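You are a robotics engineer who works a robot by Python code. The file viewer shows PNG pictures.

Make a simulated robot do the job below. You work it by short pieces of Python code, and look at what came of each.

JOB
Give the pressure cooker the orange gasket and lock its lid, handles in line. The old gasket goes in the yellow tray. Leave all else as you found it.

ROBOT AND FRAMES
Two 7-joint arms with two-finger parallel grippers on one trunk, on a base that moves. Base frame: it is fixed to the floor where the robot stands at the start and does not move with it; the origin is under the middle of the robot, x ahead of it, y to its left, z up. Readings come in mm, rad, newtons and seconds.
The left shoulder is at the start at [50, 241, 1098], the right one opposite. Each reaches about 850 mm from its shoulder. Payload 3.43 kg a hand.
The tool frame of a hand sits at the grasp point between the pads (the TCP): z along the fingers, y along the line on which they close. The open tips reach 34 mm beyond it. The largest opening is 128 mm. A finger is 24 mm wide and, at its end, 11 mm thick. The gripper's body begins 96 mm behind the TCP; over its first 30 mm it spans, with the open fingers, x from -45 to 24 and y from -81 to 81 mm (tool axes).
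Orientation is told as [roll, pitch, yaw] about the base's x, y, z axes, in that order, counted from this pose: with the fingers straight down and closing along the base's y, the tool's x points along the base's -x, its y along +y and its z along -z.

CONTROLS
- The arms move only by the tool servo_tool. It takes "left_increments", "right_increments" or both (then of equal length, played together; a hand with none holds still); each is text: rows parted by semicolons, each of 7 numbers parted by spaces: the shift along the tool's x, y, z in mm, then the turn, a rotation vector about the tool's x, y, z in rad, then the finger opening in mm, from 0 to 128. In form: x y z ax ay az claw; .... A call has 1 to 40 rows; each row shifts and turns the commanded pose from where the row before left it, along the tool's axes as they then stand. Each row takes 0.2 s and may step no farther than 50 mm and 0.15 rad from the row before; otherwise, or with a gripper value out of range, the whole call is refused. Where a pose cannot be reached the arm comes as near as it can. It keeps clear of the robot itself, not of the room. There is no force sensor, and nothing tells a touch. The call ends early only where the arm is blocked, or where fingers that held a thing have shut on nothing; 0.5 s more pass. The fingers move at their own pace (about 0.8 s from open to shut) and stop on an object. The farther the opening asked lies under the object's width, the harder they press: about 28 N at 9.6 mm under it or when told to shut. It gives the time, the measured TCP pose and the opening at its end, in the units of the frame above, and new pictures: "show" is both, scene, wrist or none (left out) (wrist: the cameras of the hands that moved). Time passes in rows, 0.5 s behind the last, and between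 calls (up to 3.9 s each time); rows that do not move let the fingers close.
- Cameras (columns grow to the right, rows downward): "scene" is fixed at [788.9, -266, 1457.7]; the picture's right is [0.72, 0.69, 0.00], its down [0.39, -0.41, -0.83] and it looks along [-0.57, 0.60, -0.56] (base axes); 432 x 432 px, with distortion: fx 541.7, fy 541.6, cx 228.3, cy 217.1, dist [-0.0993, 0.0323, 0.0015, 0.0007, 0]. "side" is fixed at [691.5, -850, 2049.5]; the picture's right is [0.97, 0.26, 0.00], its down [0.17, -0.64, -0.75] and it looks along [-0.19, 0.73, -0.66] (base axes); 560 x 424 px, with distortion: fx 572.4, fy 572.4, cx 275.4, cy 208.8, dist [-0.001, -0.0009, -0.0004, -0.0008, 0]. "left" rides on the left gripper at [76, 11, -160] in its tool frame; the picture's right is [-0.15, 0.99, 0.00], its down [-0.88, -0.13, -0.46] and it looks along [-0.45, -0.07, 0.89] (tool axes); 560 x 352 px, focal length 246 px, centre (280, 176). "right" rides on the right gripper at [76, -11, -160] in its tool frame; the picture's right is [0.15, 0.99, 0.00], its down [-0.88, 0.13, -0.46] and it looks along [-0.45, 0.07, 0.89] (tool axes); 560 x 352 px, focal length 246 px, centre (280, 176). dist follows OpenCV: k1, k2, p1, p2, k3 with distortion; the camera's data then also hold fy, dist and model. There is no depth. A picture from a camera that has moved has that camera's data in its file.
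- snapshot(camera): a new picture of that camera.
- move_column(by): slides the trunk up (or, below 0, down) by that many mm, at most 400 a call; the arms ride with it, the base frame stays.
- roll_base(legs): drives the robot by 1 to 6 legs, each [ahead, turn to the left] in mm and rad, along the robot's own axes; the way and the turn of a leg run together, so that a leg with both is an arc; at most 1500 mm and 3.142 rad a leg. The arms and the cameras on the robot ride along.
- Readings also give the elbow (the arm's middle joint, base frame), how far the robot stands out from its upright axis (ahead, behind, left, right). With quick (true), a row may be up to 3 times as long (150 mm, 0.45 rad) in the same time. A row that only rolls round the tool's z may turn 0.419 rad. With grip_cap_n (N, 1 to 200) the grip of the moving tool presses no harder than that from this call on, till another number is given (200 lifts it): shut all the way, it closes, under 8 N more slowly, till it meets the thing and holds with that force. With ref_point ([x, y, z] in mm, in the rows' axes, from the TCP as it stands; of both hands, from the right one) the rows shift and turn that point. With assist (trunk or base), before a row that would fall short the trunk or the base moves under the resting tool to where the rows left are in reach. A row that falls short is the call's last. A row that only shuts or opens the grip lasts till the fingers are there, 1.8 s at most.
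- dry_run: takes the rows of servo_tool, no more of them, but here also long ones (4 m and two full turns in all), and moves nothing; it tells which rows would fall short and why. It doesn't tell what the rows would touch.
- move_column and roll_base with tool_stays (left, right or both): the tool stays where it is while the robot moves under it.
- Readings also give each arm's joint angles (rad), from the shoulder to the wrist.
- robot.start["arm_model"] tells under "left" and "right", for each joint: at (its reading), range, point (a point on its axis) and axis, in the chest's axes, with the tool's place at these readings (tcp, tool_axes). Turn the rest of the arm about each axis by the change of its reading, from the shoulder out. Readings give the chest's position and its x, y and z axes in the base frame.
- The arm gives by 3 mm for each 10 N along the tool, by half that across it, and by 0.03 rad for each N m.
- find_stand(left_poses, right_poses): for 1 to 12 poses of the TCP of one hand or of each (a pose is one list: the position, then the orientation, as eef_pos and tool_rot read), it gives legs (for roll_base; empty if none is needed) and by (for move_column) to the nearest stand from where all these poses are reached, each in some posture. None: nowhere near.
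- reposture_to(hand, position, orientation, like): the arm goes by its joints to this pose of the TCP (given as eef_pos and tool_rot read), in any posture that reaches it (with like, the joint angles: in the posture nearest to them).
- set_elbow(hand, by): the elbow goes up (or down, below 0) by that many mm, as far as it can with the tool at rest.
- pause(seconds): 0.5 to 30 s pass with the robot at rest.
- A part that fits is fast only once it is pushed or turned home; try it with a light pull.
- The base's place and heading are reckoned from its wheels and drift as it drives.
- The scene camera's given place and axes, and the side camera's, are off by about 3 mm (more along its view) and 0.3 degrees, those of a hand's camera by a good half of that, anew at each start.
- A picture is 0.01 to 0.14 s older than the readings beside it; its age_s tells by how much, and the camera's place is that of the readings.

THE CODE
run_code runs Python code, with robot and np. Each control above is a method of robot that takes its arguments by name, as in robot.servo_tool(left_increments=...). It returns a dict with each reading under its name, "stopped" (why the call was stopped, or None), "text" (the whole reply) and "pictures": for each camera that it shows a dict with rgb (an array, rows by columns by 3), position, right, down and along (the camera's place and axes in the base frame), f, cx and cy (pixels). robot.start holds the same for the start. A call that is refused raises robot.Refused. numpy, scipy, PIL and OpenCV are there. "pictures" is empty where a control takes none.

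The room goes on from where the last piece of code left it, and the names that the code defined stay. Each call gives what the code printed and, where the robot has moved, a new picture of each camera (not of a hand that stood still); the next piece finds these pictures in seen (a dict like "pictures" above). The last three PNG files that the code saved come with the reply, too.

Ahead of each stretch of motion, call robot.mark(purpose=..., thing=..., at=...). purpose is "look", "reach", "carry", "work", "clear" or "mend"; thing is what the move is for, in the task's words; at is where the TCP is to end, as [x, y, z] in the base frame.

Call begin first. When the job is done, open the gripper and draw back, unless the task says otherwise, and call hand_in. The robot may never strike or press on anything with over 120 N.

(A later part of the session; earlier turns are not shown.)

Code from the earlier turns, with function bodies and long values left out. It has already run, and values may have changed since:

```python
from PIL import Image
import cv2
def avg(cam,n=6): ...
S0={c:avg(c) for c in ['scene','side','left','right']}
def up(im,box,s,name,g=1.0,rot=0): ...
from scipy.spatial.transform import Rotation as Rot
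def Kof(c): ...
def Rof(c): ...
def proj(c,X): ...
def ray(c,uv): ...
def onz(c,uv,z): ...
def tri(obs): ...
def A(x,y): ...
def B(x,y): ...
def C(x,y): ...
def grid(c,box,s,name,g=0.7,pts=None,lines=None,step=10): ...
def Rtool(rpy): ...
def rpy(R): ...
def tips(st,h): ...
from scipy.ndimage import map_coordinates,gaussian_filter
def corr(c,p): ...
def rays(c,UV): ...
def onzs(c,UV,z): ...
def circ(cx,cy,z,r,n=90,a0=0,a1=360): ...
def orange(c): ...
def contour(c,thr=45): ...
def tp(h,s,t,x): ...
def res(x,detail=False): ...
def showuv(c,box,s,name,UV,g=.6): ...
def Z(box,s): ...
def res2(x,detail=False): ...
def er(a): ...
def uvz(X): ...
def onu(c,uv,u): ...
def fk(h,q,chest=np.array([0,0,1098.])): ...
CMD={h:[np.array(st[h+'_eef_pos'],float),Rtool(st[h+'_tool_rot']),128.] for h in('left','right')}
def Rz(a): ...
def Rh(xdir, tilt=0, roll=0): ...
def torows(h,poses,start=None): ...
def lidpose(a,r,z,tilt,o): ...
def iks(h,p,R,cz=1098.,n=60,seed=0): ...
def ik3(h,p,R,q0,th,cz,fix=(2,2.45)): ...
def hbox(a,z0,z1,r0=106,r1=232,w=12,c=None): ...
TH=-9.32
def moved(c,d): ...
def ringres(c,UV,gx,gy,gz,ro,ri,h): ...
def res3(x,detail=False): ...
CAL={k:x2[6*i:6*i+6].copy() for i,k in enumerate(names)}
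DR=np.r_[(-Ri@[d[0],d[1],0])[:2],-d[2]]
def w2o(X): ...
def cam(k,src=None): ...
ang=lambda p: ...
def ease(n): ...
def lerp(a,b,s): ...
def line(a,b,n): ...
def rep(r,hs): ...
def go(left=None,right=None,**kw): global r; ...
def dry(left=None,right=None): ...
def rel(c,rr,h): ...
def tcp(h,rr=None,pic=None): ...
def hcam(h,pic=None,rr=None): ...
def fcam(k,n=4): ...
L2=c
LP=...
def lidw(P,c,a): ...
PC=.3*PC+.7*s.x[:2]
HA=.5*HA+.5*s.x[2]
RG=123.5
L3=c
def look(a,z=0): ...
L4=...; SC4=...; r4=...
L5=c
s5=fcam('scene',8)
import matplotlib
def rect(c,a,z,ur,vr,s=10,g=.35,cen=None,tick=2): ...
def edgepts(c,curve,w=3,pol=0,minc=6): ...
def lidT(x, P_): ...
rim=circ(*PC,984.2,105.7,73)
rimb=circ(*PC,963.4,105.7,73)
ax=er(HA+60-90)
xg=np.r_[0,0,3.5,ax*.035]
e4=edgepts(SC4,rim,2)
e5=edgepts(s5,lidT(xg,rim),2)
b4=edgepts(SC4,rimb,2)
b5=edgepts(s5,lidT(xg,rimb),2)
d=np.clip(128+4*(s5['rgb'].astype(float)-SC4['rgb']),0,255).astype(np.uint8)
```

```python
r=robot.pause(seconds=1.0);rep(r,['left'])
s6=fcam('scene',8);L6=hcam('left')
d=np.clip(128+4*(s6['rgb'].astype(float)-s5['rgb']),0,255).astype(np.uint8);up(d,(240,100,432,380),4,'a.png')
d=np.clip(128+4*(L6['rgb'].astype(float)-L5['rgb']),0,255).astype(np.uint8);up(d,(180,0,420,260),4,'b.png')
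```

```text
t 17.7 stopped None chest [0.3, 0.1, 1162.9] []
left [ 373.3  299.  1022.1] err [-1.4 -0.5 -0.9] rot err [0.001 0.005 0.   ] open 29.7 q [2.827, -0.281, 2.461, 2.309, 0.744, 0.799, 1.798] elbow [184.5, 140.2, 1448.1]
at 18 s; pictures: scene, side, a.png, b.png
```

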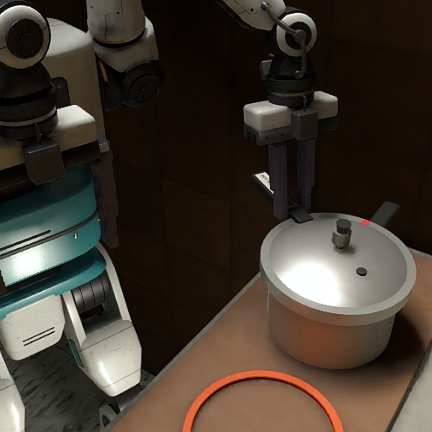

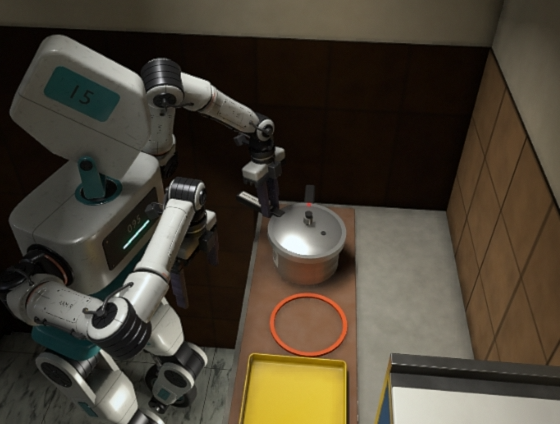

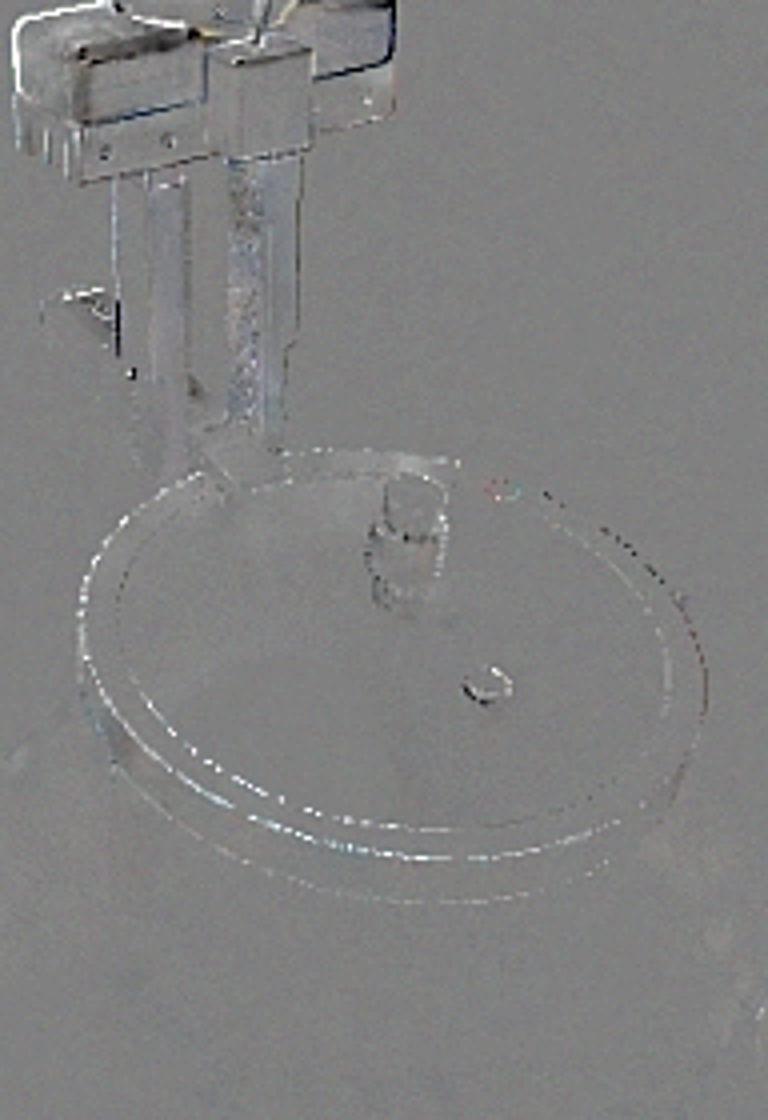

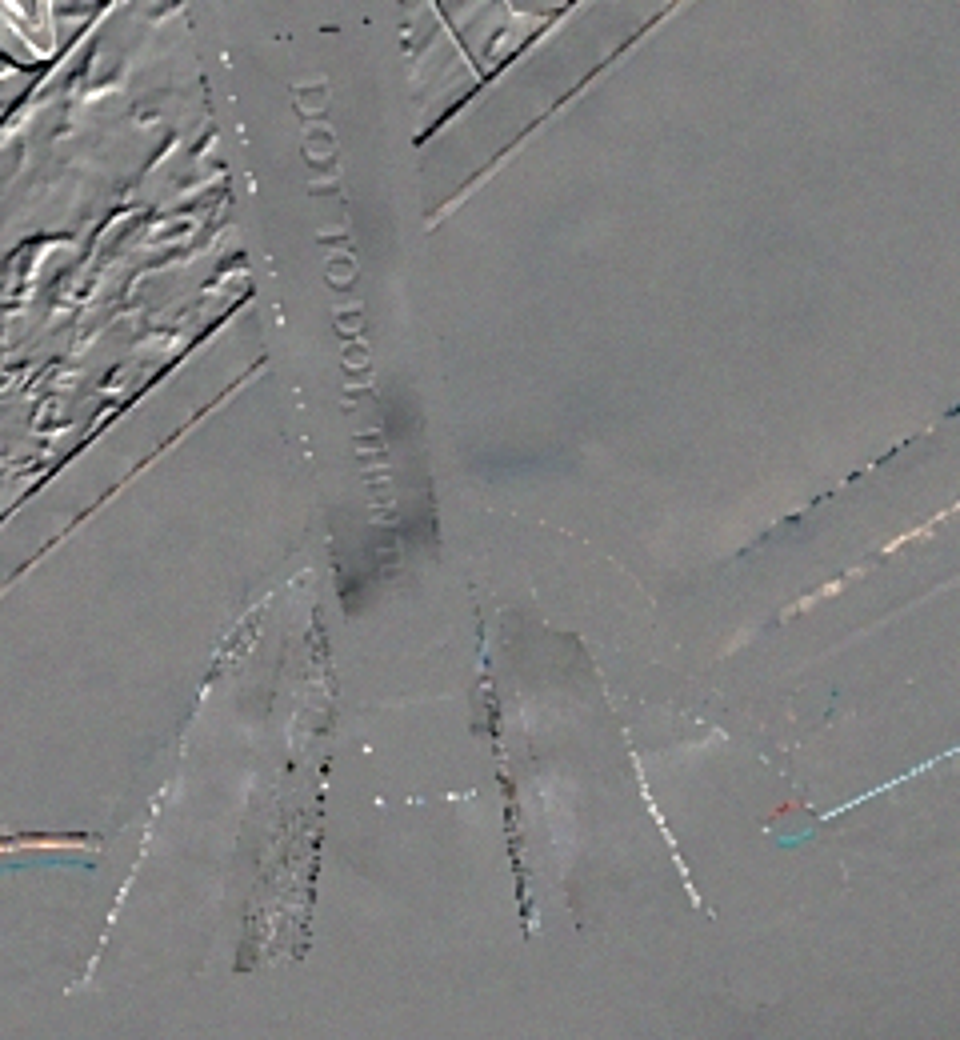

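```python
M=[circ(*PC,z,rr,40) for z,rr in[(1044,8.5),(1032,11),(1011,11),(1003,5)]]
grid(SC4,(320,210,365,260),18,'a.png',.6,lines=M)
def bez(pts,s):
    pts=[np.array(p,float) for p in pts]
    while len(pts)>1: pts=[a+(b-a)*s for a,b in zip(pts[:-1],pts[1:])]
    return pts[0]
def ss(t): t=np.clip(t,0,1);return t*t*(3-2*t)
def trap(t,k=.25):
    t=float(np.clip(t,0,1));v=1/(1-k)
    return v*t*t/(2*k) if t<k else (1-v*(1-t)**2/(2*k) if t>1-k else v*(t-k/2))
def curve(a,mids,b,n,rw=(0,1),op=None):
    W=[]
    for t in np.arange(1,n+1)/n:
        w=lerp(a,b,trap((t-rw[0])/(rw[1]-rw[0])));w[0]=bez([a[0],*mids,b[0]],trap(t))
        if op: w[2]=op(t)
        W.append(w)
    return W
def steps(h,W):
    L=[CMD[h]]+W;return max(np.linalg.norm(b[0]-a[0]) for a,b in zip(L[:-1],L[1:])).round(1),max(Rot.from_matrix(a[1].T@b[1]).magnitude() for a,b in zip(L[:-1],L[1:]))
seat=lidpose(HA+60,RG,1013.5,8,0)
Wa=line(CMD['left'],seat,4);rel_=[seat[0],seat[1],52.]
RV=Rh(HA-30,0);pre=[np.r_[PC,1086.],RV,52.]
Wb=curve(rel_,[seat[0]+[0,0,75],seat[0]+[30,-10,85]],pre,18,(.17,1))
print(steps('left',Wa+[rel_]+Wb))
hold=np.r_[PC,1150.]+110*er(HA)
dry(Wa+[rel_]+Wb+[[np.r_[PC,1042.],RV,52],[np.r_[PC,1075.],RV,0],[np.r_[PC,1100.],RV,0],[hold,RV,0]])
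print(np.array([[*uvz(w[0])[0],np.degrees(rpy(w[1])[2])] for w in Wb]))
```

```text
(np.float64(15.7), 0.1406213575748981)
every row is in reach
[[-106.9     61.7   1015.3    -20.813]
 [-106.9     61.7   1020.7    -20.813]
 [-106.5     61.5   1029.1    -20.813]
 [-105.4     60.9   1039.8    -21.77 ]
 [-103.3     59.8   1051.6    -24.89 ]
 [-100.      58.    1061.9    -30.17 ]
 [ -95.6     55.5   1070.4    -37.557]
 [ -89.9     52.4   1077.2    -45.611]
 [ -83.1     48.5   1082.6    -53.65 ]
 [ -74.9     43.9   1086.4    -61.678]
 [ -65.4     38.4   1089.     -69.696]
 [ -54.5     32.1   1090.3    -77.708]
 [ -42.1     24.9   1090.5    -85.717]
 [ -28.6     17.    1089.7    -93.725]
 [ -16.7      9.9   1088.4   -101.156]
 [  -7.6      4.5   1087.2   -106.52 ]
 [  -1.9      1.2   1086.3   -109.739]
 [   0.       0.    1086.    -110.813]]
at 18 s; pictures: scene, side, a.png
```

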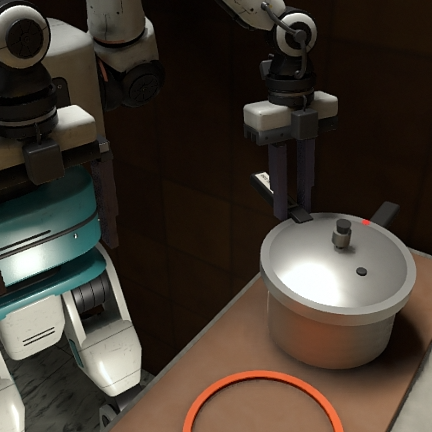

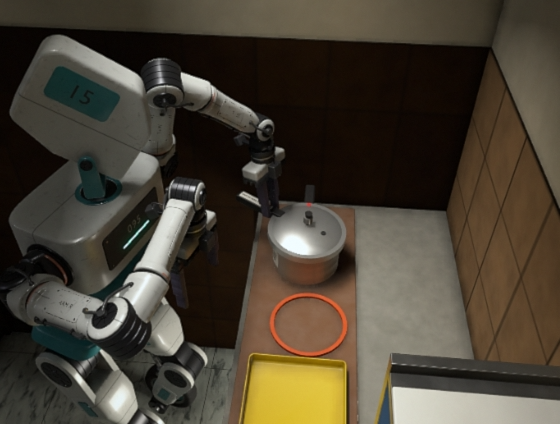

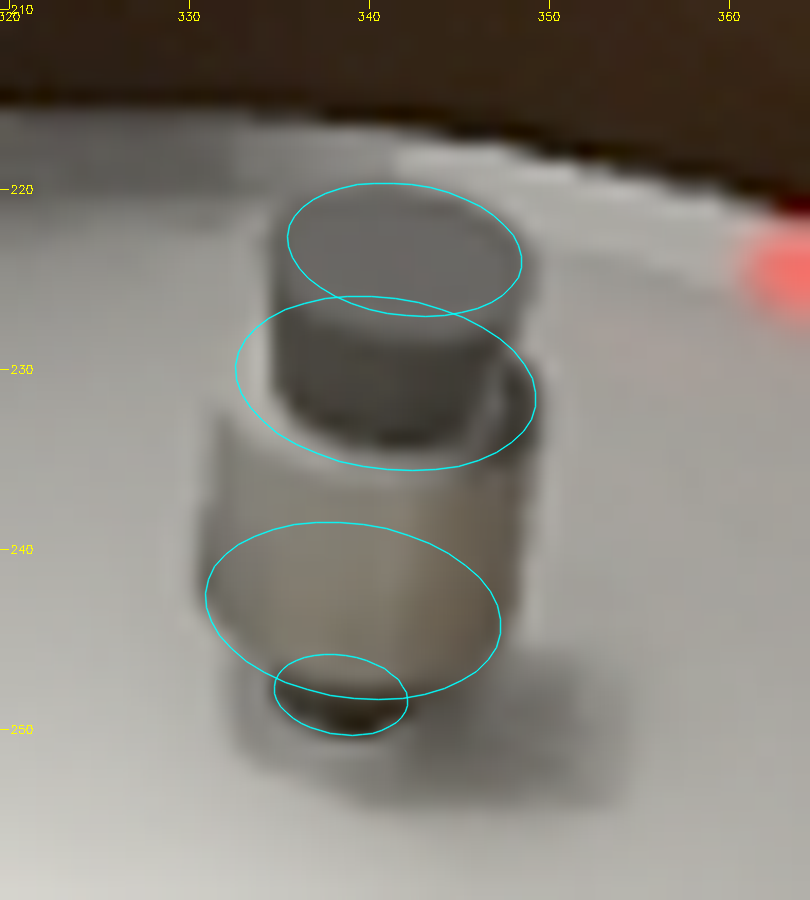

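```python
robot.mark(purpose="mend",thing="lid of the pressure cooker",at=seat[0].tolist())
go(Wa+[rel_])
s7=fcam('scene');e=edgepts(s7,rim,2)[:,2]-e4[:,2];print(np.median(abs(e)),e[14:26].round(1))
if r['stopped'] is None and np.median(abs(e[14:26]))<1.0:
    robot.mark(purpose="reach",thing="knob on the lid of the pressure cooker",at=pre[0].tolist())
    go(Wb)
c=hcam('left');s7=fcam('scene')
M=[circ(*PC,z,rr,40) for z,rr in[(1043.5,9.5),(1032,12),(984.2,105.7)]]
grid(c,(130,80,430,260),4.5,'a.png',.6,pts=tips(r,'left'),lines=M,step=20)
grid(s7,(240,150,432,380),5,'b.png',.5,pts=lidw(LP,PC,HA+60),lines=M)
```

```text
t 19.2 stopped None chest [-0.0, -0.0, 1162.9] []
left [ 372.2  298.7 1012.6] err [-2.5 -0.8 -0.9] rot err [-0.    -0.001 -0.003] open 51.5 q [2.813, -0.257, 2.473, 2.323, 0.768, 0.757, 1.77] elbow [189.1, 146.0, 1445.2]
0.10000000000000009 [0.  0.  0.  0.  0.2 0.1 0.2 0.1 0.1 0.3 0.3 0.1]
t 23.3 stopped None chest [-0.0, -0.0, 1162.4] []
left [ 489.2  254.6 1084.4] err [-0.9 -1.  -1.6] rot err [-0.004  0.001 -0.005] open 51.5 q [2.641, -0.272, 2.562, 1.702, 0.52, 1.185, 0.719] elbow [232.7, 131.7, 1418.9]
at 23 s; pictures: scene, left, side, a.png, b.png
```

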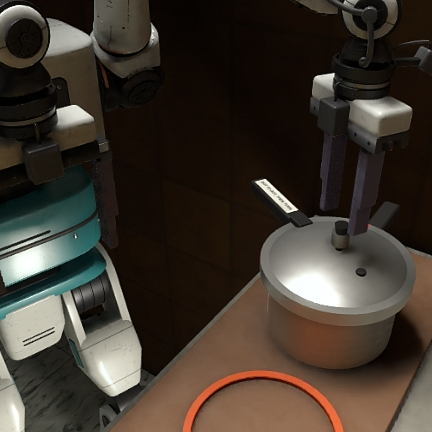

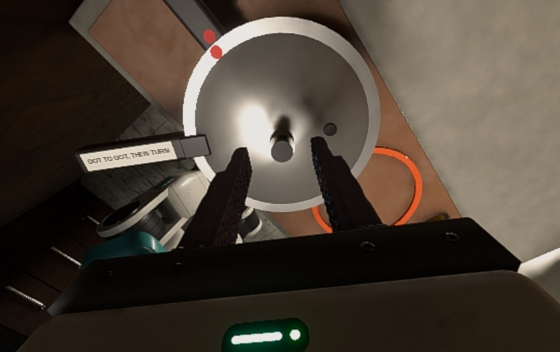

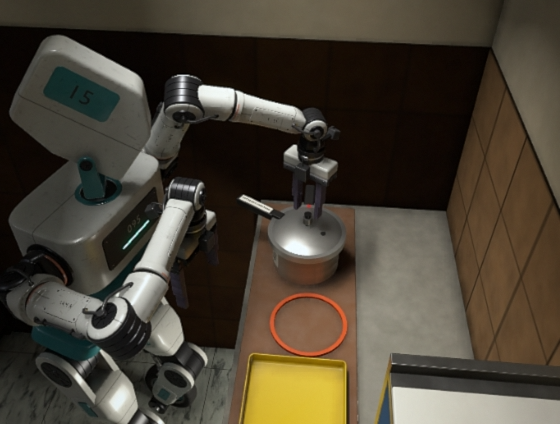

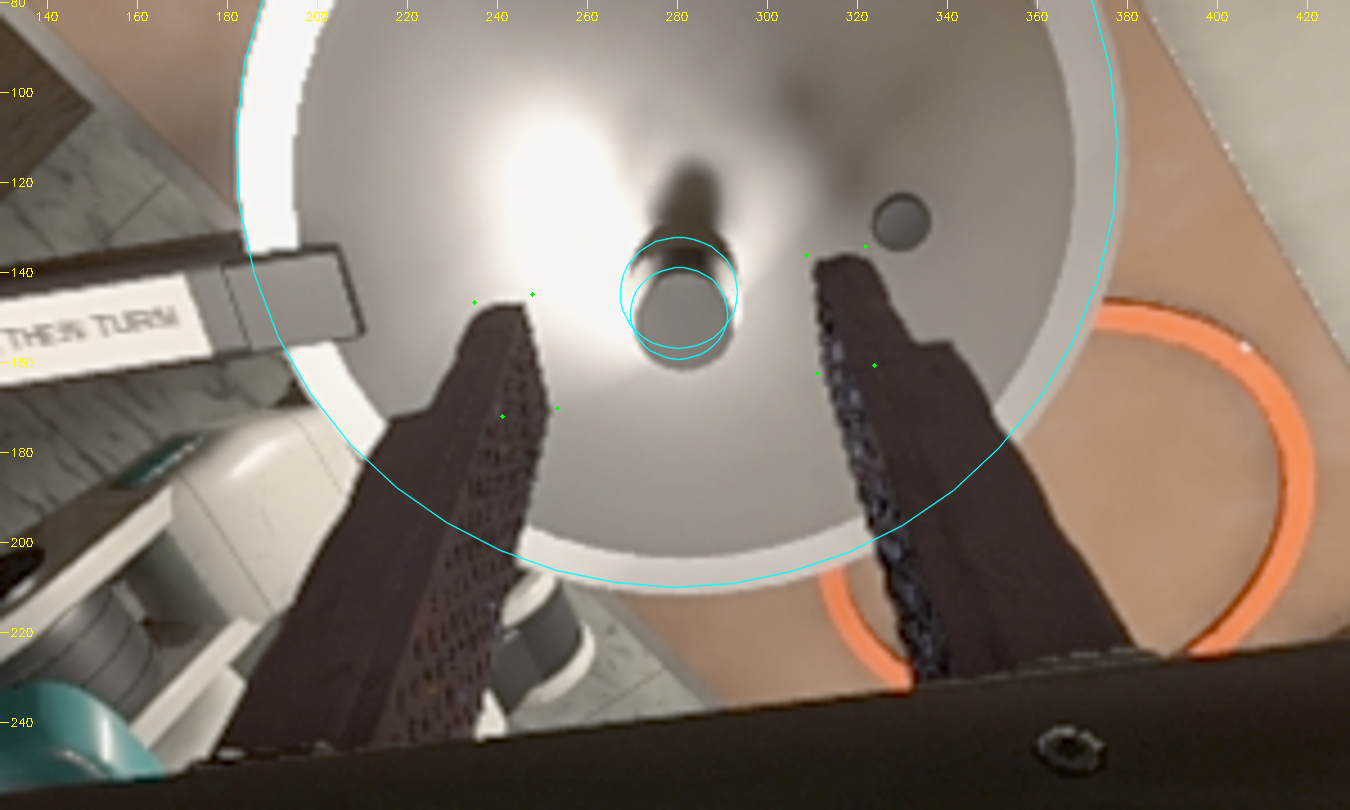

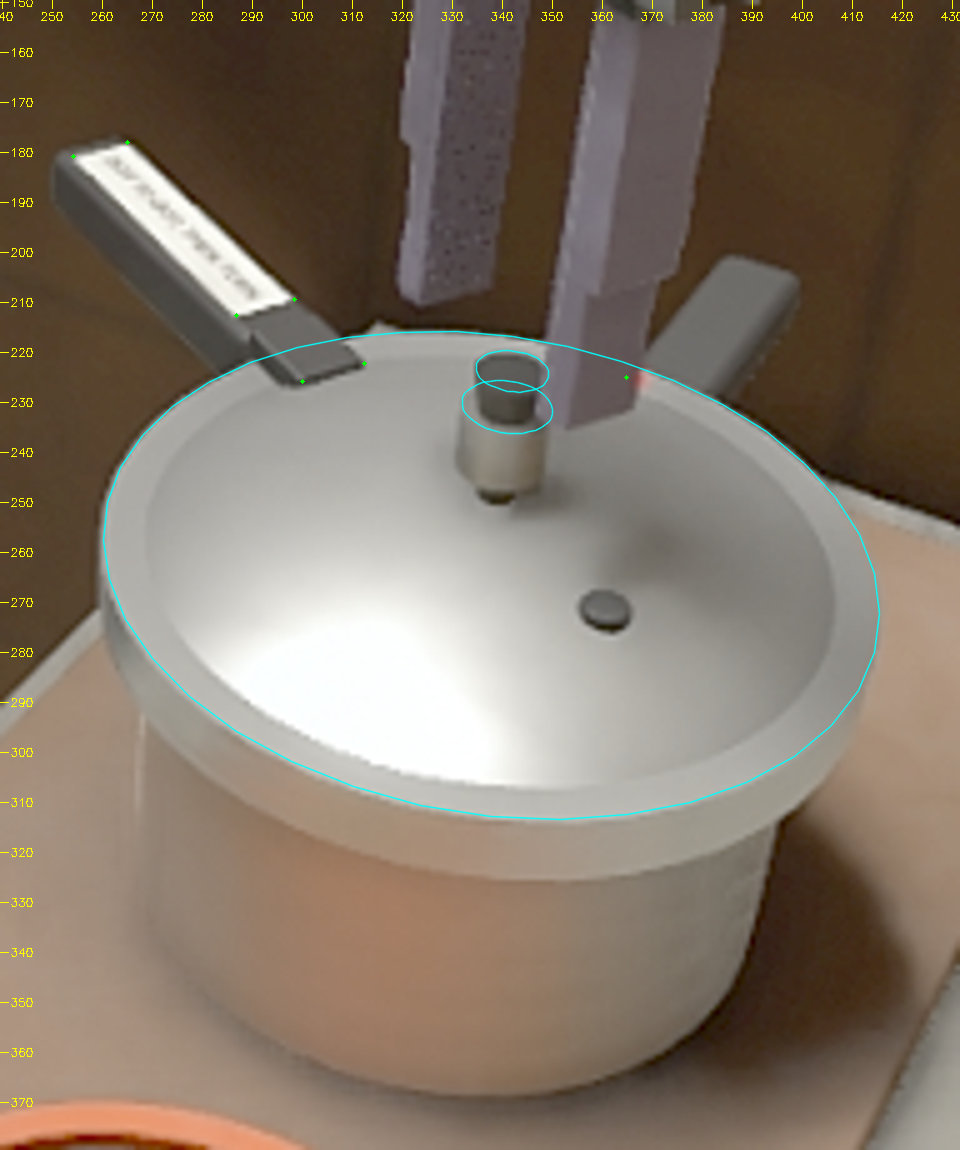

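```python
L7=c
KP=np.r_[PC+[1.6,-.2],1042.]
W=line(CMD['left'],[KP,RV,44.],6)+[[KP,RV,0.]]
if dry(W+[[KP+[0,0,30],RV,0]]):
    robot.mark(purpose="reach",thing="knob on the lid of the pressure cooker",at=KP.tolist())
    go(W);rK=r;L8=hcam('left');s8=fcam('scene')
    if 20<r['left_opening']<28:
        robot.mark(purpose="carry",thing="lid of the pressure cooker",at=(KP+[0,0,10]).tolist())
        go(line(CMD['left'],[KP+[0,0,10],RV,0.],5))
    c=hcam('left');s9=fcam('scene')
    M=[circ(*PC,z+10,rr,60) for z,rr in[(1043.5,9.5),(984.2,105.7)]]
    up(np.hstack([L8['rgb'][0:260,40:420],c['rgb'][0:260,40:420]]),(0,0,760,260),2.4,'a.png',.6)
    grid(s9,(240,150,432,380),5,'b.png',.5,pts=lidw(LP,PC,HA+60)+[0,0,10],lines=M+[circ(*PC,865,91,30,220,380)])
```

```text
every row is in reach
t 25.8 stopped None chest [0.2, -0.5, 1162.5] []
left [ 490.7  255.4 1040.6] err [-1.  -0.  -1.4] rot err [-0.002  0.008 -0.002] open 23.3 q [2.562, -0.279, 2.569, 1.756, 0.588, 1.082, 0.674] elbow [250.6, 124.5, 1407.5]
t 27.1 stopped None chest [0.6, -0.6, 1162.5] []
left [ 492.1  253.4 1051.8] err [ 0.4 -2.  -0.2] rot err [-0.005  0.005 -0.003] open 23.3 q [2.578, -0.284, 2.56, 1.744, 0.585, 1.108, 0.679] elbow [247.2, 126.2, 1407.8]
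at 27 s; pictures: scene, left, side, a.png, b.png
```

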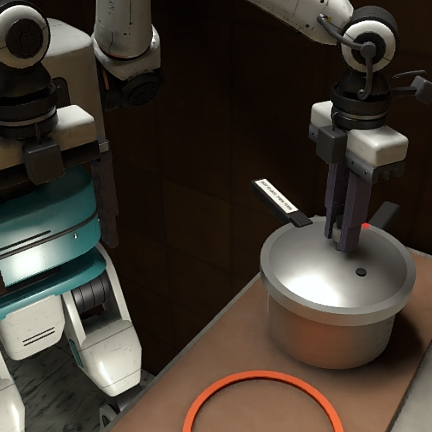

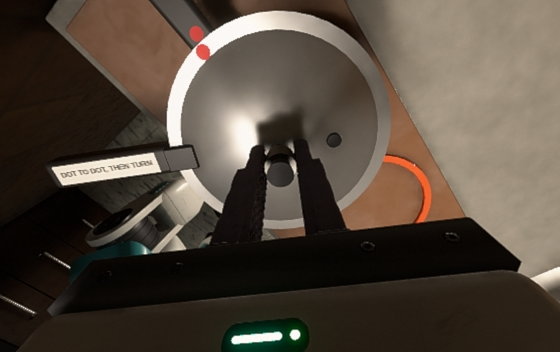

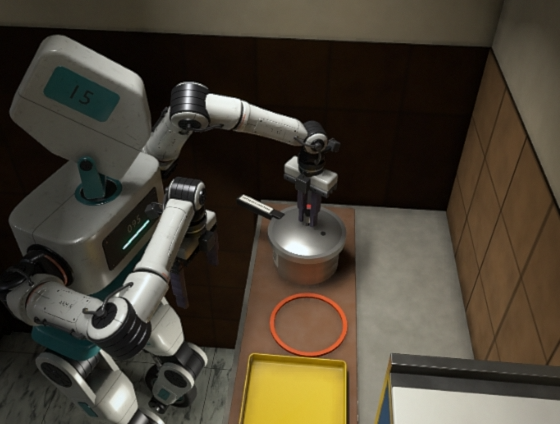

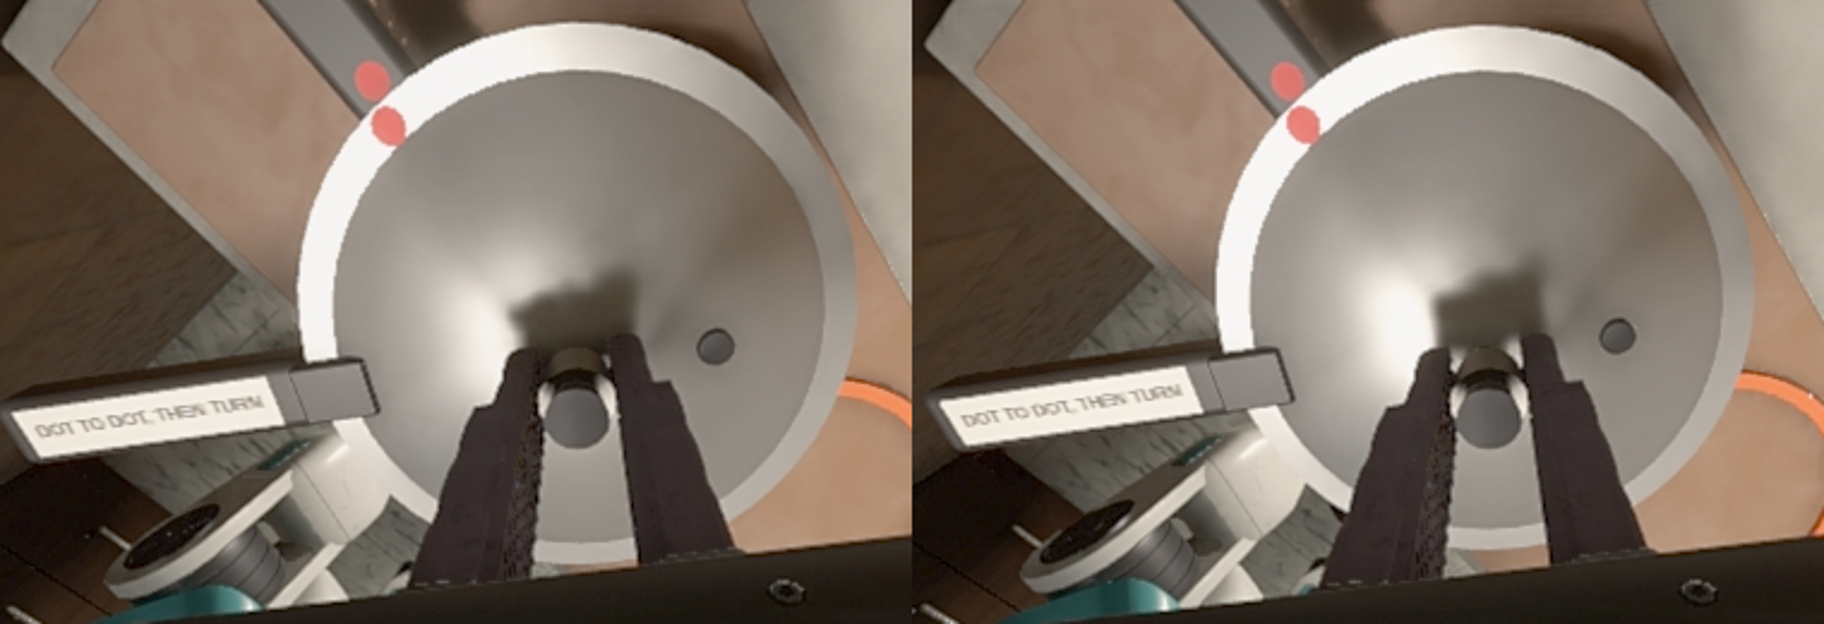

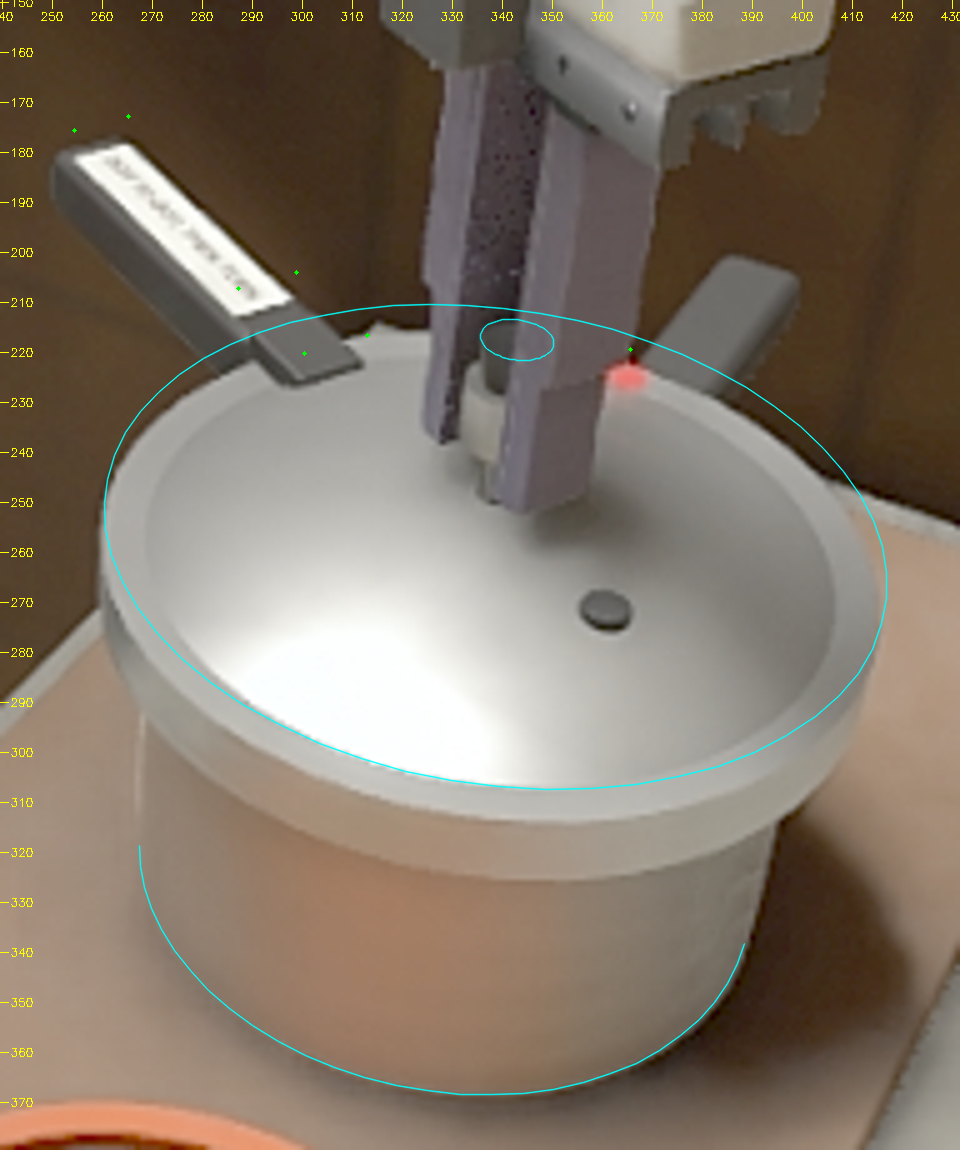

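```python
KB=KP+[-.6,.8,-1.]
robot.mark(purpose="mend",thing="pressure weight on the lid",at=KB.tolist())
go(line(CMD['left'],[KB,RV,0.],5)+[[KB,RV,52.]])
s10=fcam('scene',8);L10=hcam('left')
up(np.hstack([x_['rgb'][200:265,315:370] for x_ in(SC4,s8,s9,s10)]),(0,0,220,65),8,'a.png',.6)
up(np.hstack([x_['rgb'][120:210,235:325] for x_ in(L8,L10)]),(0,0,180,90),8,'b.png',.5)
def flow(a,b,box):
    A_=cv2.cvtColor(a['rgb'],cv2.COLOR_RGB2GRAY).astype(np.float32)[box[1]:box[3],box[0]:box[2]];B_=cv2.cvtColor(b['rgb'],cv2.COLOR_RGB2GRAY).astype(np.float32)[box[1]:box[3],box[0]:box[2]]
    try: return cv2.findTransformECC(A_,B_,np.eye(2,3,dtype=np.float32),cv2.MOTION_TRANSLATION,(3,100,1e-6),None,3)[1][:,2].round(2)
    except Exception: return None
for nm,x_ in dict(SC4=SC4,s5=s5,s7=s7,s8=s8,s9=s9,s10=s10).items():
    print(nm,'lid left',flow(S0['scene'],x_,(252,236,272,262)),'lid right',flow(S0['scene'],x_,(406,268,422,296)),'lid near',flow(S0['scene'],x_,(320,303,380,330)),'pot',flow(S0['scene'],x_,(290,335,400,375)))
```

```text
t 28.8 stopped None chest [0.5, -0.7, 1162.5] []
left [ 489.8  255.6 1040.7] err [-1.3 -0.6 -0.3] rot err [ 0.004 -0.001 -0.004] open 52.3 q [2.567, -0.286, 2.566, 1.768, 0.595, 1.07, 0.665] elbow [250.8, 122.4, 1406.6]
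SC4 lid left [ 0.65 -4.2 ] lid right [ 0.47 -1.12] lid near [ 0.32 -0.61] pot [-0.03 -0.05]
s5 lid left [ 0.89 -6.93] lid right [ 0.8  -1.18] lid near [ 0.76 -0.34] pot [ 0.01 -0.07]
s7 lid left [ 0.6  -3.57] lid right None lid near [-1.5  -0.25] pot [-0.1  -0.16]
s8 lid left [ 0.72 -3.85] lid right None lid near [-1.03 -0.22] pot [-0.02 -0.11]
s9 lid left [ 0.76 -3.99] lid right None lid near [-1.18 -0.2 ] pot [-0.08 -0.16]
s10 lid left [ 0.71 -3.97] lid right None lid near [-1.06 -0.24] pot [-0.04 -0.13]
at 29 s; pictures: scene, left, side, a.png, b.png
```

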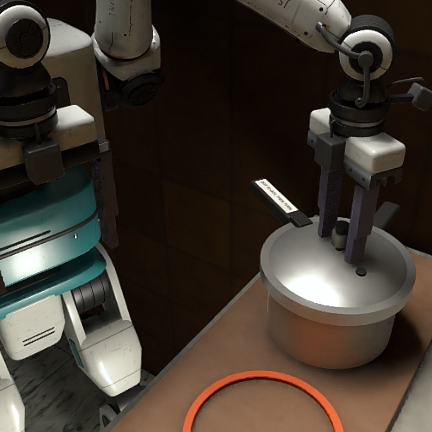

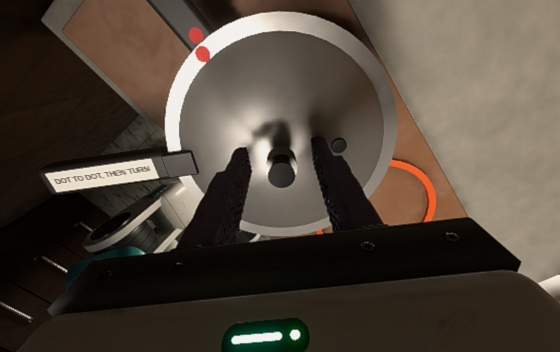

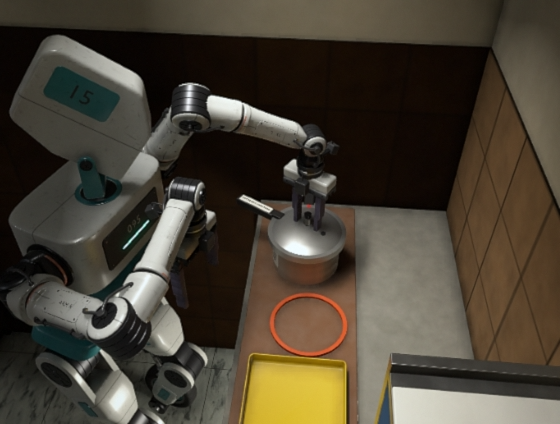

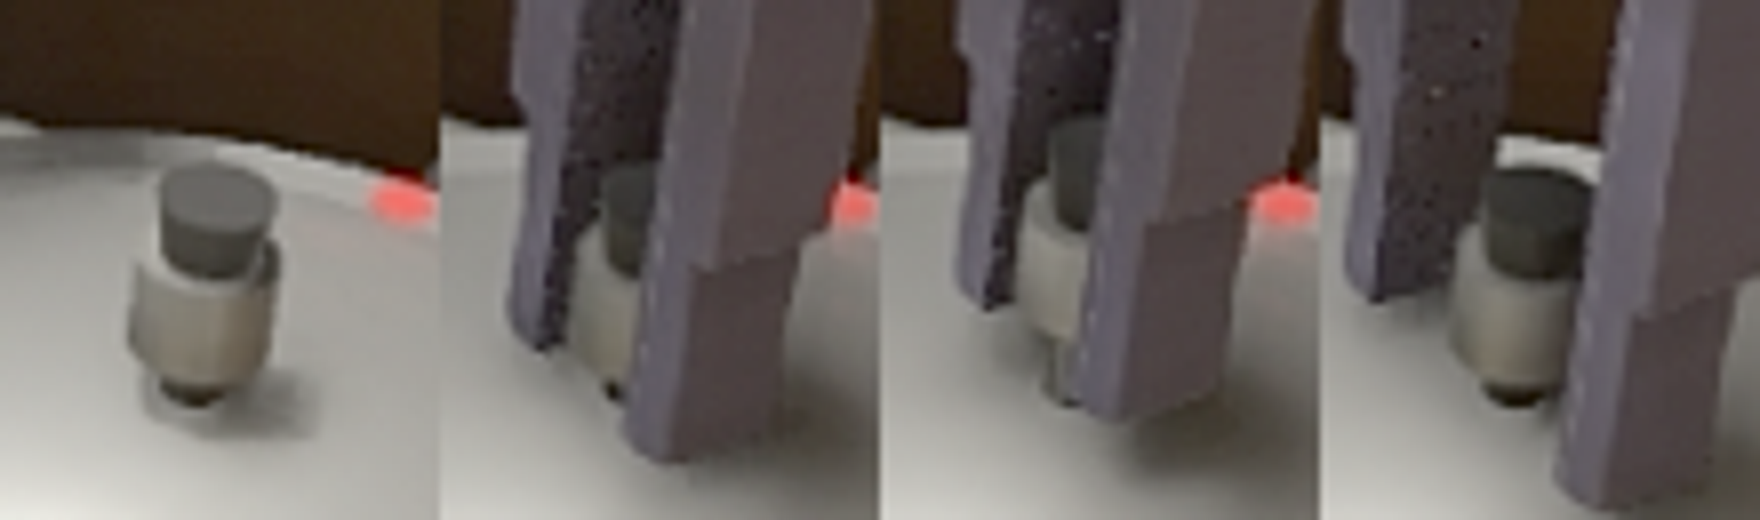

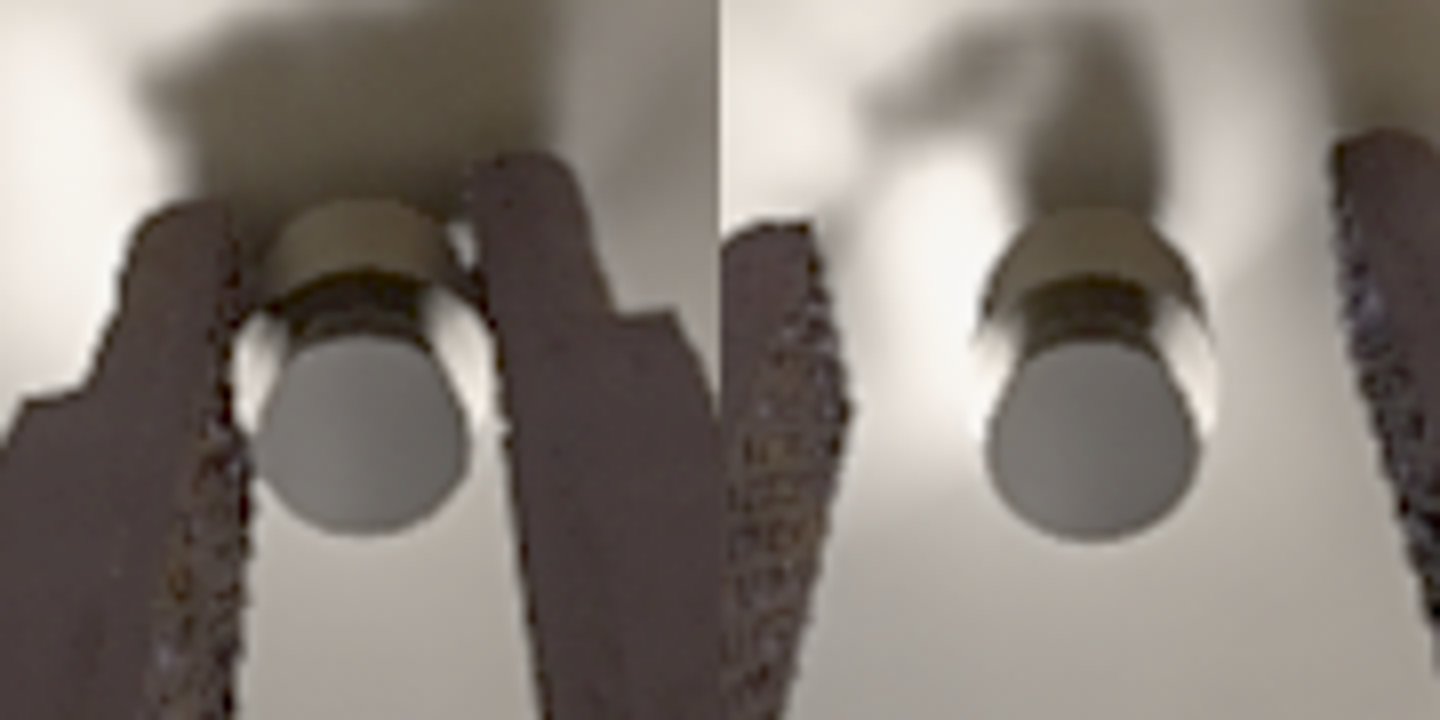

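```python
sc0=moved(corr(S0['scene'],CAL['scene']),DR)
def prof(c,curve,w=4):
    g=c['rgb'].astype(float)[...,2];U=proj(c,curve);T=np.gradient(U,axis=0);N=np.c_[T[:,1],-T[:,0]];N/=np.linalg.norm(N,axis=1)[:,None]
    t=np.arange(-w,w+.01,.05);P_=U[:,None]+t[None,:,None]*N[:,None];pr=map_coordinates(gaussian_filter(g,.7),[P_[...,1],P_[...,0]],order=3).mean(0);d=abs(np.gradient(pr));return t[d.argmax()].round(2)
for nm,x_ in dict(sc0=sc0,SC4=SC4,s5=s5,s7=s7,s8=s8,s9=s9,s10=s10).items():
    print(nm,[float(prof(x_,circ(*PC,984.2,105.7,40,a0,a1),3)) for a0,a1 in[(0,25),(62,80),(185,210),(215,240),(290,330)]],'pot',[float(prof(x_,circ(*PC,865,91,40,a0,a1),3)) for a0,a1 in[(270,300),(330,355)]])
```

```text
sc0 [-0.4, 0.6, 0.25, -0.75, -1.1] pot [-0.15, -0.45]
SC4 [-0.3, 0.1, -0.15, -0.6, -0.4] pot [-0.15, -0.4]
s5 [-0.6, -1.85, -1.8, 0.4, -0.6] pot [-0.15, -0.4]
s7 [0.85, 0.1, 0.05, -0.5, -0.6] pot [-0.15, -0.45]
s8 [-0.65, 0.1, 0.1, -0.4, -0.65] pot [-0.15, -0.45]
s9 [-0.6, 0.1, 0.05, -0.4, -0.6] pot [-0.15, -0.45]
s10 [-0.55, 0.1, 0.05, -0.45, -0.55] pot [-0.15, -0.45]
at 29 s; pictures: none, as the robot has not moved
```

```python
def Rdir(az,el,roll):
    # fingers point to azimuth az, elevation el; roll 0: camera on top; roll>0: camera toward the left
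    z=np.cos(np.radians(el))*er(az)+[0,0,np.sin(np.radians(el))];l=er(az+90);u=np.cross(z,l)
    x=np.cos(np.radians(roll))*u+np.sin(np.radians(roll))*l;return np.c_[x,np.cross(z,x),z]
GH=np.r_[PC,981.5]+147*er(HA+60)
for th in(18,25):
  for roll in(90,-90):
    for q50,q60 in((1.5,-.5),(-1.5,.5)):
        best=None
        for q70 in(-2,0,2):
            q,c_,e=ik3('left',GH,Rdir(-6,0,roll),np.array([-.3,.1,0,2.2,q50,q60,q70]),th,1228,(1,.15))
            if c_<1e-8 and(best is None or abs(q[6])<abs(best[0][6])):best=(q,e)
        print(th,roll,best[0].round(2),best[1].round())
q=np.array(r['left_joint angles']);p_,R_,pts=fk('left',q);f=Rz(TH)@(pts[5]-pts[4]);f/=np.linalg.norm(f);print('forearm',np.degrees(np.arctan2(f[1],f[0])),np.degrees(np.arcsin(f[2])))
print(np.abs(Rdir(35,-90,34.2)-RV).max())
```

```text
18 90 [-0.52  0.15  0.07  2.25  1.35 -0.41 -2.72] [-84. 289. 952.]
18 90 [-0.52  0.15  0.07  2.25 -1.8   0.41  0.42] [-84. 289. 952.]
18 -90 [-0.52  0.15  0.07  2.25  1.35 -0.41  0.42] [-84. 289. 952.]
18 -90 [-0.52  0.15  0.07  2.25 -1.8   0.41 -2.72] [-84. 289. 952.]
25 90 [-0.39  0.15 -0.05  2.19  1.24 -0.46 -2.64] [-48. 287. 937.]
25 90 [-0.39  0.15 -0.05  2.19 -1.9   0.46  0.5 ] [-48. 287. 937.]
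25 -90 [-0.39  0.15 -0.05  2.19  1.24 -0.46  0.5 ] [-48. 287. 937.]
25 -90 [-0.39  0.15 -0.05  2.19 -1.9   0.46 -2.64] [-48. 287. 937.]
forearm 30.948499966524167 -28.565435740423297
0.00020596273166256784
at 29 s; pictures: none, as the robot has not moved
```

```python
robot.mark(purpose="clear",thing="pressure weight on the lid",at=(KB+[0,0,64]).tolist())
cz0=r['chest position'][2]
r=robot.move_column(by=64)
for h in CMD: CMD[h][0]=CMD[h][0]+[0,0,64]
rep(r,['left','right'])
CZ=r['chest position'][2]
def fkw(h,q,th=None,cz=None):
    th=TH if th is None else th;p,R,pts=fk(h,q,np.array([0,0,cz or CZ]));return Rz(th)@p,Rz(th)@R,pts@Rz(th).T
HP=np.array([[x,y,z] for x in(-45,30) for y in(-83,83) for z in(-96,-150)]+[[102,y,z] for y in(-35,35) for z in(-145,-190)]+[[x,y,34] for x in(-12,12) for y in(-45,45)]+[[x,y,-265] for x in(-35,35) for y in(-35,35)],float)
def clear(W): return np.array([[uvz(w[0]+HP@w[1].T)[:,1].max(),(w[0]+HP@w[1].T)[:,2].min()] for w in W])
q0=np.array(r['left_joint angles'])
RX=Rdir(0,0,-90)
for wr in([350,415,1150],[380,420,1150],[400,415,1150]):
    PX=np.array(wr)+236*RX[:,2];q=np.array([2.2,-.1,2.3,2.2,0,-1.2,-.6]);print(wr,uvz(wr))
    for q3 in(2.3,2.0,1.57,1.2,.8,.5):
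        q,c_,e=ik3('left',PX,RX,q,TH,CZ,(2,q3));print('  ',q.round(2),(Rz(TH)@e).round())
```

```text
t 30.1 stopped None chest [0.5, -1.0, 1226.6] []
left [ 490.1  256.  1102.4] err [-1.  -0.2 -2.6] rot err [ 0.004  0.001 -0.004] open 52.3 q [2.564, -0.286, 2.562, 1.766, 0.599, 1.073, 0.661] elbow [253.9, 126.3, 1466.3]
right [ 300.8  -53.8 1148.8] err [ 0.5  0.1 -0.5] rot err [0. 0. 0.] open 127.9 q [1.887, 0.241, -1.333, 1.92, -1.169, 1.747, -1.391] elbow [282.5, -348.4, 1323.8]
[350, 415, 1150] [[-112.9  179.7 1150. ]]
   [ 2.15  0.08  2.3   2.13 -0.35 -1.65 -0.92] [ 356.  227. 1385.]
   [ 1.76 -0.18  2.    2.13 -0.03 -1.75 -0.44] [ 383.  144. 1277.]
   [ 1.25 -0.29  1.57  2.13  0.32 -1.67  0.09] [ 360.  115. 1130.]
   [ 0.8  -0.21  1.2   2.13  0.56 -1.48  0.49] [ 304.  148. 1019.]
   [ 0.28  0.14  0.8   2.13  0.74 -1.07  1.03] [194. 271. 937.]
   [-0.33  0.86  0.52  2.13  0.31 -0.51  2.22] [  82.  476. 1038.]
[380, 420, 1150] [[ -82.5  179.9 1150. ]]
   [ 2.12  0.07  2.3   2.03 -0.32 -1.57 -0.87] [ 361.  221. 1375.]
   [ 1.76 -0.17  2.    2.03 -0.04 -1.65 -0.44] [ 384.  148. 1277.]
   [ 1.28 -0.27  1.57  2.03  0.29 -1.59  0.05] [ 366.  120. 1139.]
   [ 0.87 -0.19  1.2   2.03  0.51 -1.42  0.44] [ 318.  150. 1033.]
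   [ 0.4   0.12  0.8   2.03  0.7  -1.08  0.94] [226. 258. 949.]
   [-0.07  0.69  0.5   2.03  0.61 -0.6   1.72] [123. 432. 994.]
[400, 415, 1150] [[ -63.5  171.7 1150. ]]
   [ 2.08  0.03  2.3   1.97 -0.27 -1.52 -0.83] [ 365.  209. 1366.]
   [ 1.76 -0.18  2.    1.97 -0.03 -1.58 -0.43] [ 382.  142. 1275.]
   [ 1.3  -0.28  1.57  1.97  0.27 -1.52  0.03] [ 366.  116. 1146.]
   [ 0.91 -0.21  1.2   1.97  0.48 -1.38  0.41] [ 324.  144. 1044.]
   [ 0.47  0.07  0.8   1.97  0.66 -1.08  0.88] [245. 242. 959.]
   [ 0.11  0.53  0.5   1.97  0.66 -0.71  1.48] [162. 386. 968.]
at 30 s; pictures: scene, right, left, side
```

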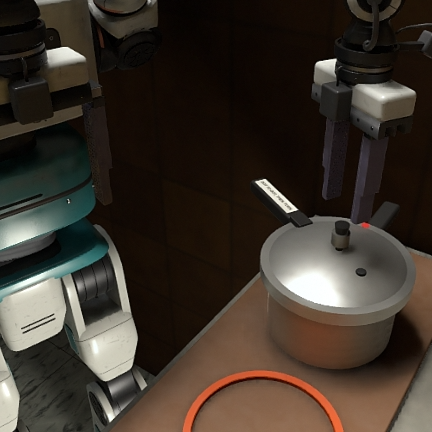

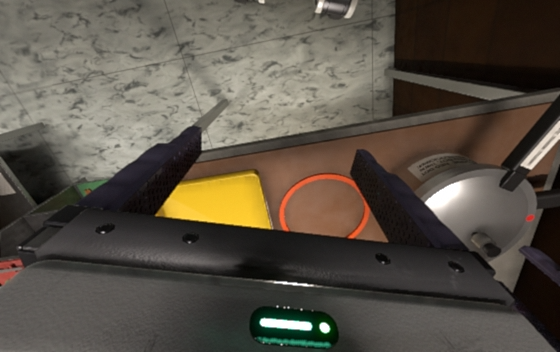

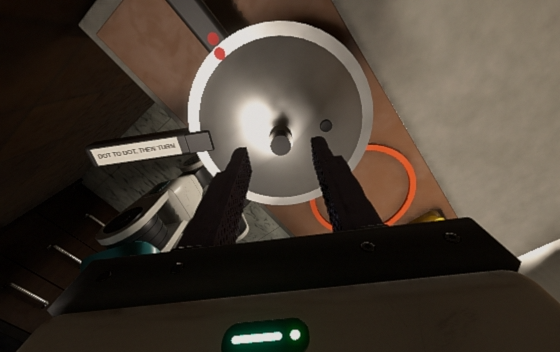

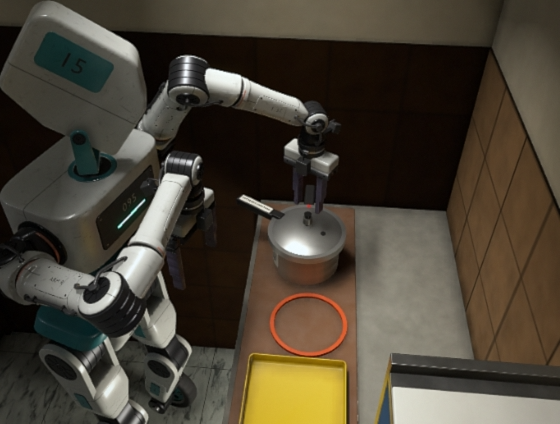

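```python
PX=np.array([385,420,1220.])+236*RX[:,2]
q=np.array([2.2,-.1,2.3,2.2,0,-1.2,-.6])
for q3 in(2.3,2.0,1.57,1.2,.8):
    q,c_,e=ik3('left',PX,RX,q,TH,CZ,(2,q3));print('  ',q.round(2),(Rz(TH)@e).round())
q1_,_,_=ik3('left',PX,RX,np.array([2.2,-.1,2.3,2.2,0,-1.2,-.6]),TH,CZ,(2,2.1))
def jpath(h,qa,qb,n,end,o,k=.2):
    W=[];pa,Ra,_=fkw(h,qa);dp=CMD[h][0]-pa
    for t in np.arange(1,n+1)/n:
        s_=trap(t,k);p,R,_=fkw(h,qa+(qb-qa)*s_);u,_,vt=np.linalg.svd(R);W.append([p+dp*(1-s_),u@vt,o])
    W[-1]=[end[0],end[1],o];return W
W=jpath('left',q0,q1_,25,(PX,RX),60.)
print(steps('left',W));print(np.c_[[w[0] for w in W],clear(W)].round())
dry(W)
```

```text
[ 2.4   0.08  2.3   2.04 -0.5  -1.38 -0.91] [ 310.  234. 1444.]
   [ 2.04 -0.16  2.    2.04 -0.28 -1.55 -0.5 ] [ 360.  154. 1358.]
   [ 1.54 -0.27  1.57  2.04  0.03 -1.62  0.01] [ 379.  119. 1219.]
   [ 1.12 -0.19  1.2   2.04  0.28 -1.55  0.43] [ 359.  146. 1100.]
   [ 0.64  0.13  0.8   2.04  0.56 -1.3   0.98] [288. 253. 990.]
(np.float64(33.8), 0.15313260451305988)
[[ 492.  260. 1104.  108. 1070.]
 [ 496.  270. 1102.  113. 1067.]
 [ 503.  288. 1099.  121. 1063.]
 [ 511.  312. 1096.  132. 1060.]
 [ 522.  342. 1096.  144. 1060.]
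 [ 533.  374. 1098.  160. 1061.]
 [ 544.  403. 1103.  191. 1064.]
 [ 554.  430. 1110.  218. 1070.]
 [ 564.  453. 1120.  240. 1078.]
 [ 573.  473. 1131.  258. 1087.]
 [ 583.  488. 1142.  271. 1097.]
 [ 592.  500. 1154.  282. 1107.]
 [ 601.  507. 1166.  288. 1118.]
 [ 609.  511. 1177.  289. 1125.]
 [ 617.  511. 1188.  284. 1125.]
 [ 623.  507. 1197.  276. 1125.]
 [ 628.  500. 1204.  263. 1126.]
 [ 632.  490. 1210.  256. 1128.]
 [ 633.  477. 1214.  246. 1129.]
 [ 633.  463. 1217.  235. 1131.]
 [ 630.  448. 1219.  223. 1133.]
 [ 627.  436. 1220.  218. 1135.]
 [ 624.  427. 1220.  216. 1136.]
 [ 622.  422. 1220.  218. 1137.]
 [ 621.  420. 1220.  218. 1137.]]
every row is in reach
at 30 s; pictures: scene, side
```

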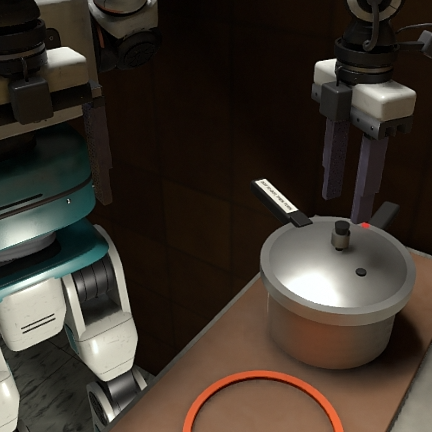

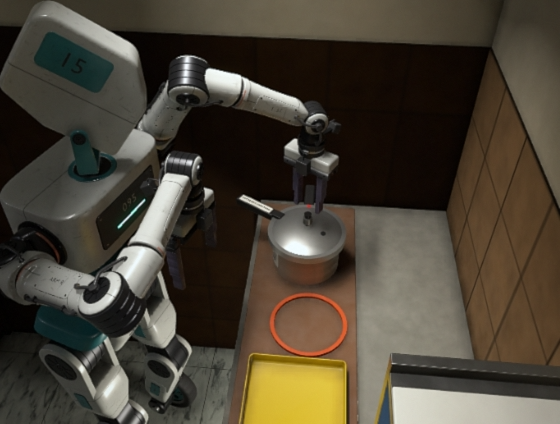

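```python
def jpath(h,qa,qb,n,end,o,k=.2,lag=0):
    W=[];pa,Ra,_=fkw(h,qa);dp=CMD[h][0]-pa
    for t in np.arange(1,n+1)/n:
        s_=trap(t,k);sa=trap((t-lag)/(1-lag),.3);p,R,_=fkw(h,qa+(qb-qa)*np.r_[[sa]*4,[s_]*3]);u,_,vt=np.linalg.svd(R);W.append([p+dp*(1-s_),u@vt,o])
    W[-1]=[end[0],end[1],o];return W
W=jpath('left',q0,q1_,27,(PX,RX),60.,.15,.38)
print(steps('left',W));print(np.c_[[w[0] for w in W],clear(W)].round())
dry(W)
```

```text
(np.float64(27.4), 0.14845733983977386)
[[ 493.  259. 1105.  107. 1071.]
 [ 500.  267. 1105.  108. 1070.]
 [ 512.  279. 1107.  111. 1070.]
 [ 528.  296. 1111.  112. 1073.]
 [ 548.  313. 1119.  113. 1081.]
 [ 567.  329. 1130.  117. 1092.]
 [ 587.  342. 1143.  124. 1107.]
 [ 606.  352. 1159.  131. 1124.]
 [ 625.  359. 1176.  136. 1141.]
 [ 643.  363. 1196.  137. 1160.]
 [ 659.  366. 1215.  136. 1178.]
 [ 671.  370. 1231.  139. 1194.]
 [ 679.  376. 1243.  145. 1204.]
 [ 684.  386. 1251.  157. 1204.]
 [ 686.  398. 1254.  171. 1196.]
 [ 684.  411. 1254.  185. 1185.]
 [ 681.  422. 1252.  196. 1175.]
 [ 676.  431. 1250.  205. 1167.]
 [ 671.  436. 1247.  212. 1159.]
 [ 665.  440. 1243.  216. 1153.]
 [ 657.  441. 1238.  218. 1147.]
 [ 648.  441. 1232.  218. 1142.]
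 [ 640.  437. 1228.  215. 1139.]
 [ 632.  430. 1225.  213. 1138.]
 [ 626.  424. 1222.  214. 1137.]
 [ 622.  421. 1221.  217. 1137.]
 [ 621.  420. 1220.  218. 1137.]]
every row is in reach
at 30 s; pictures: scene, side
```

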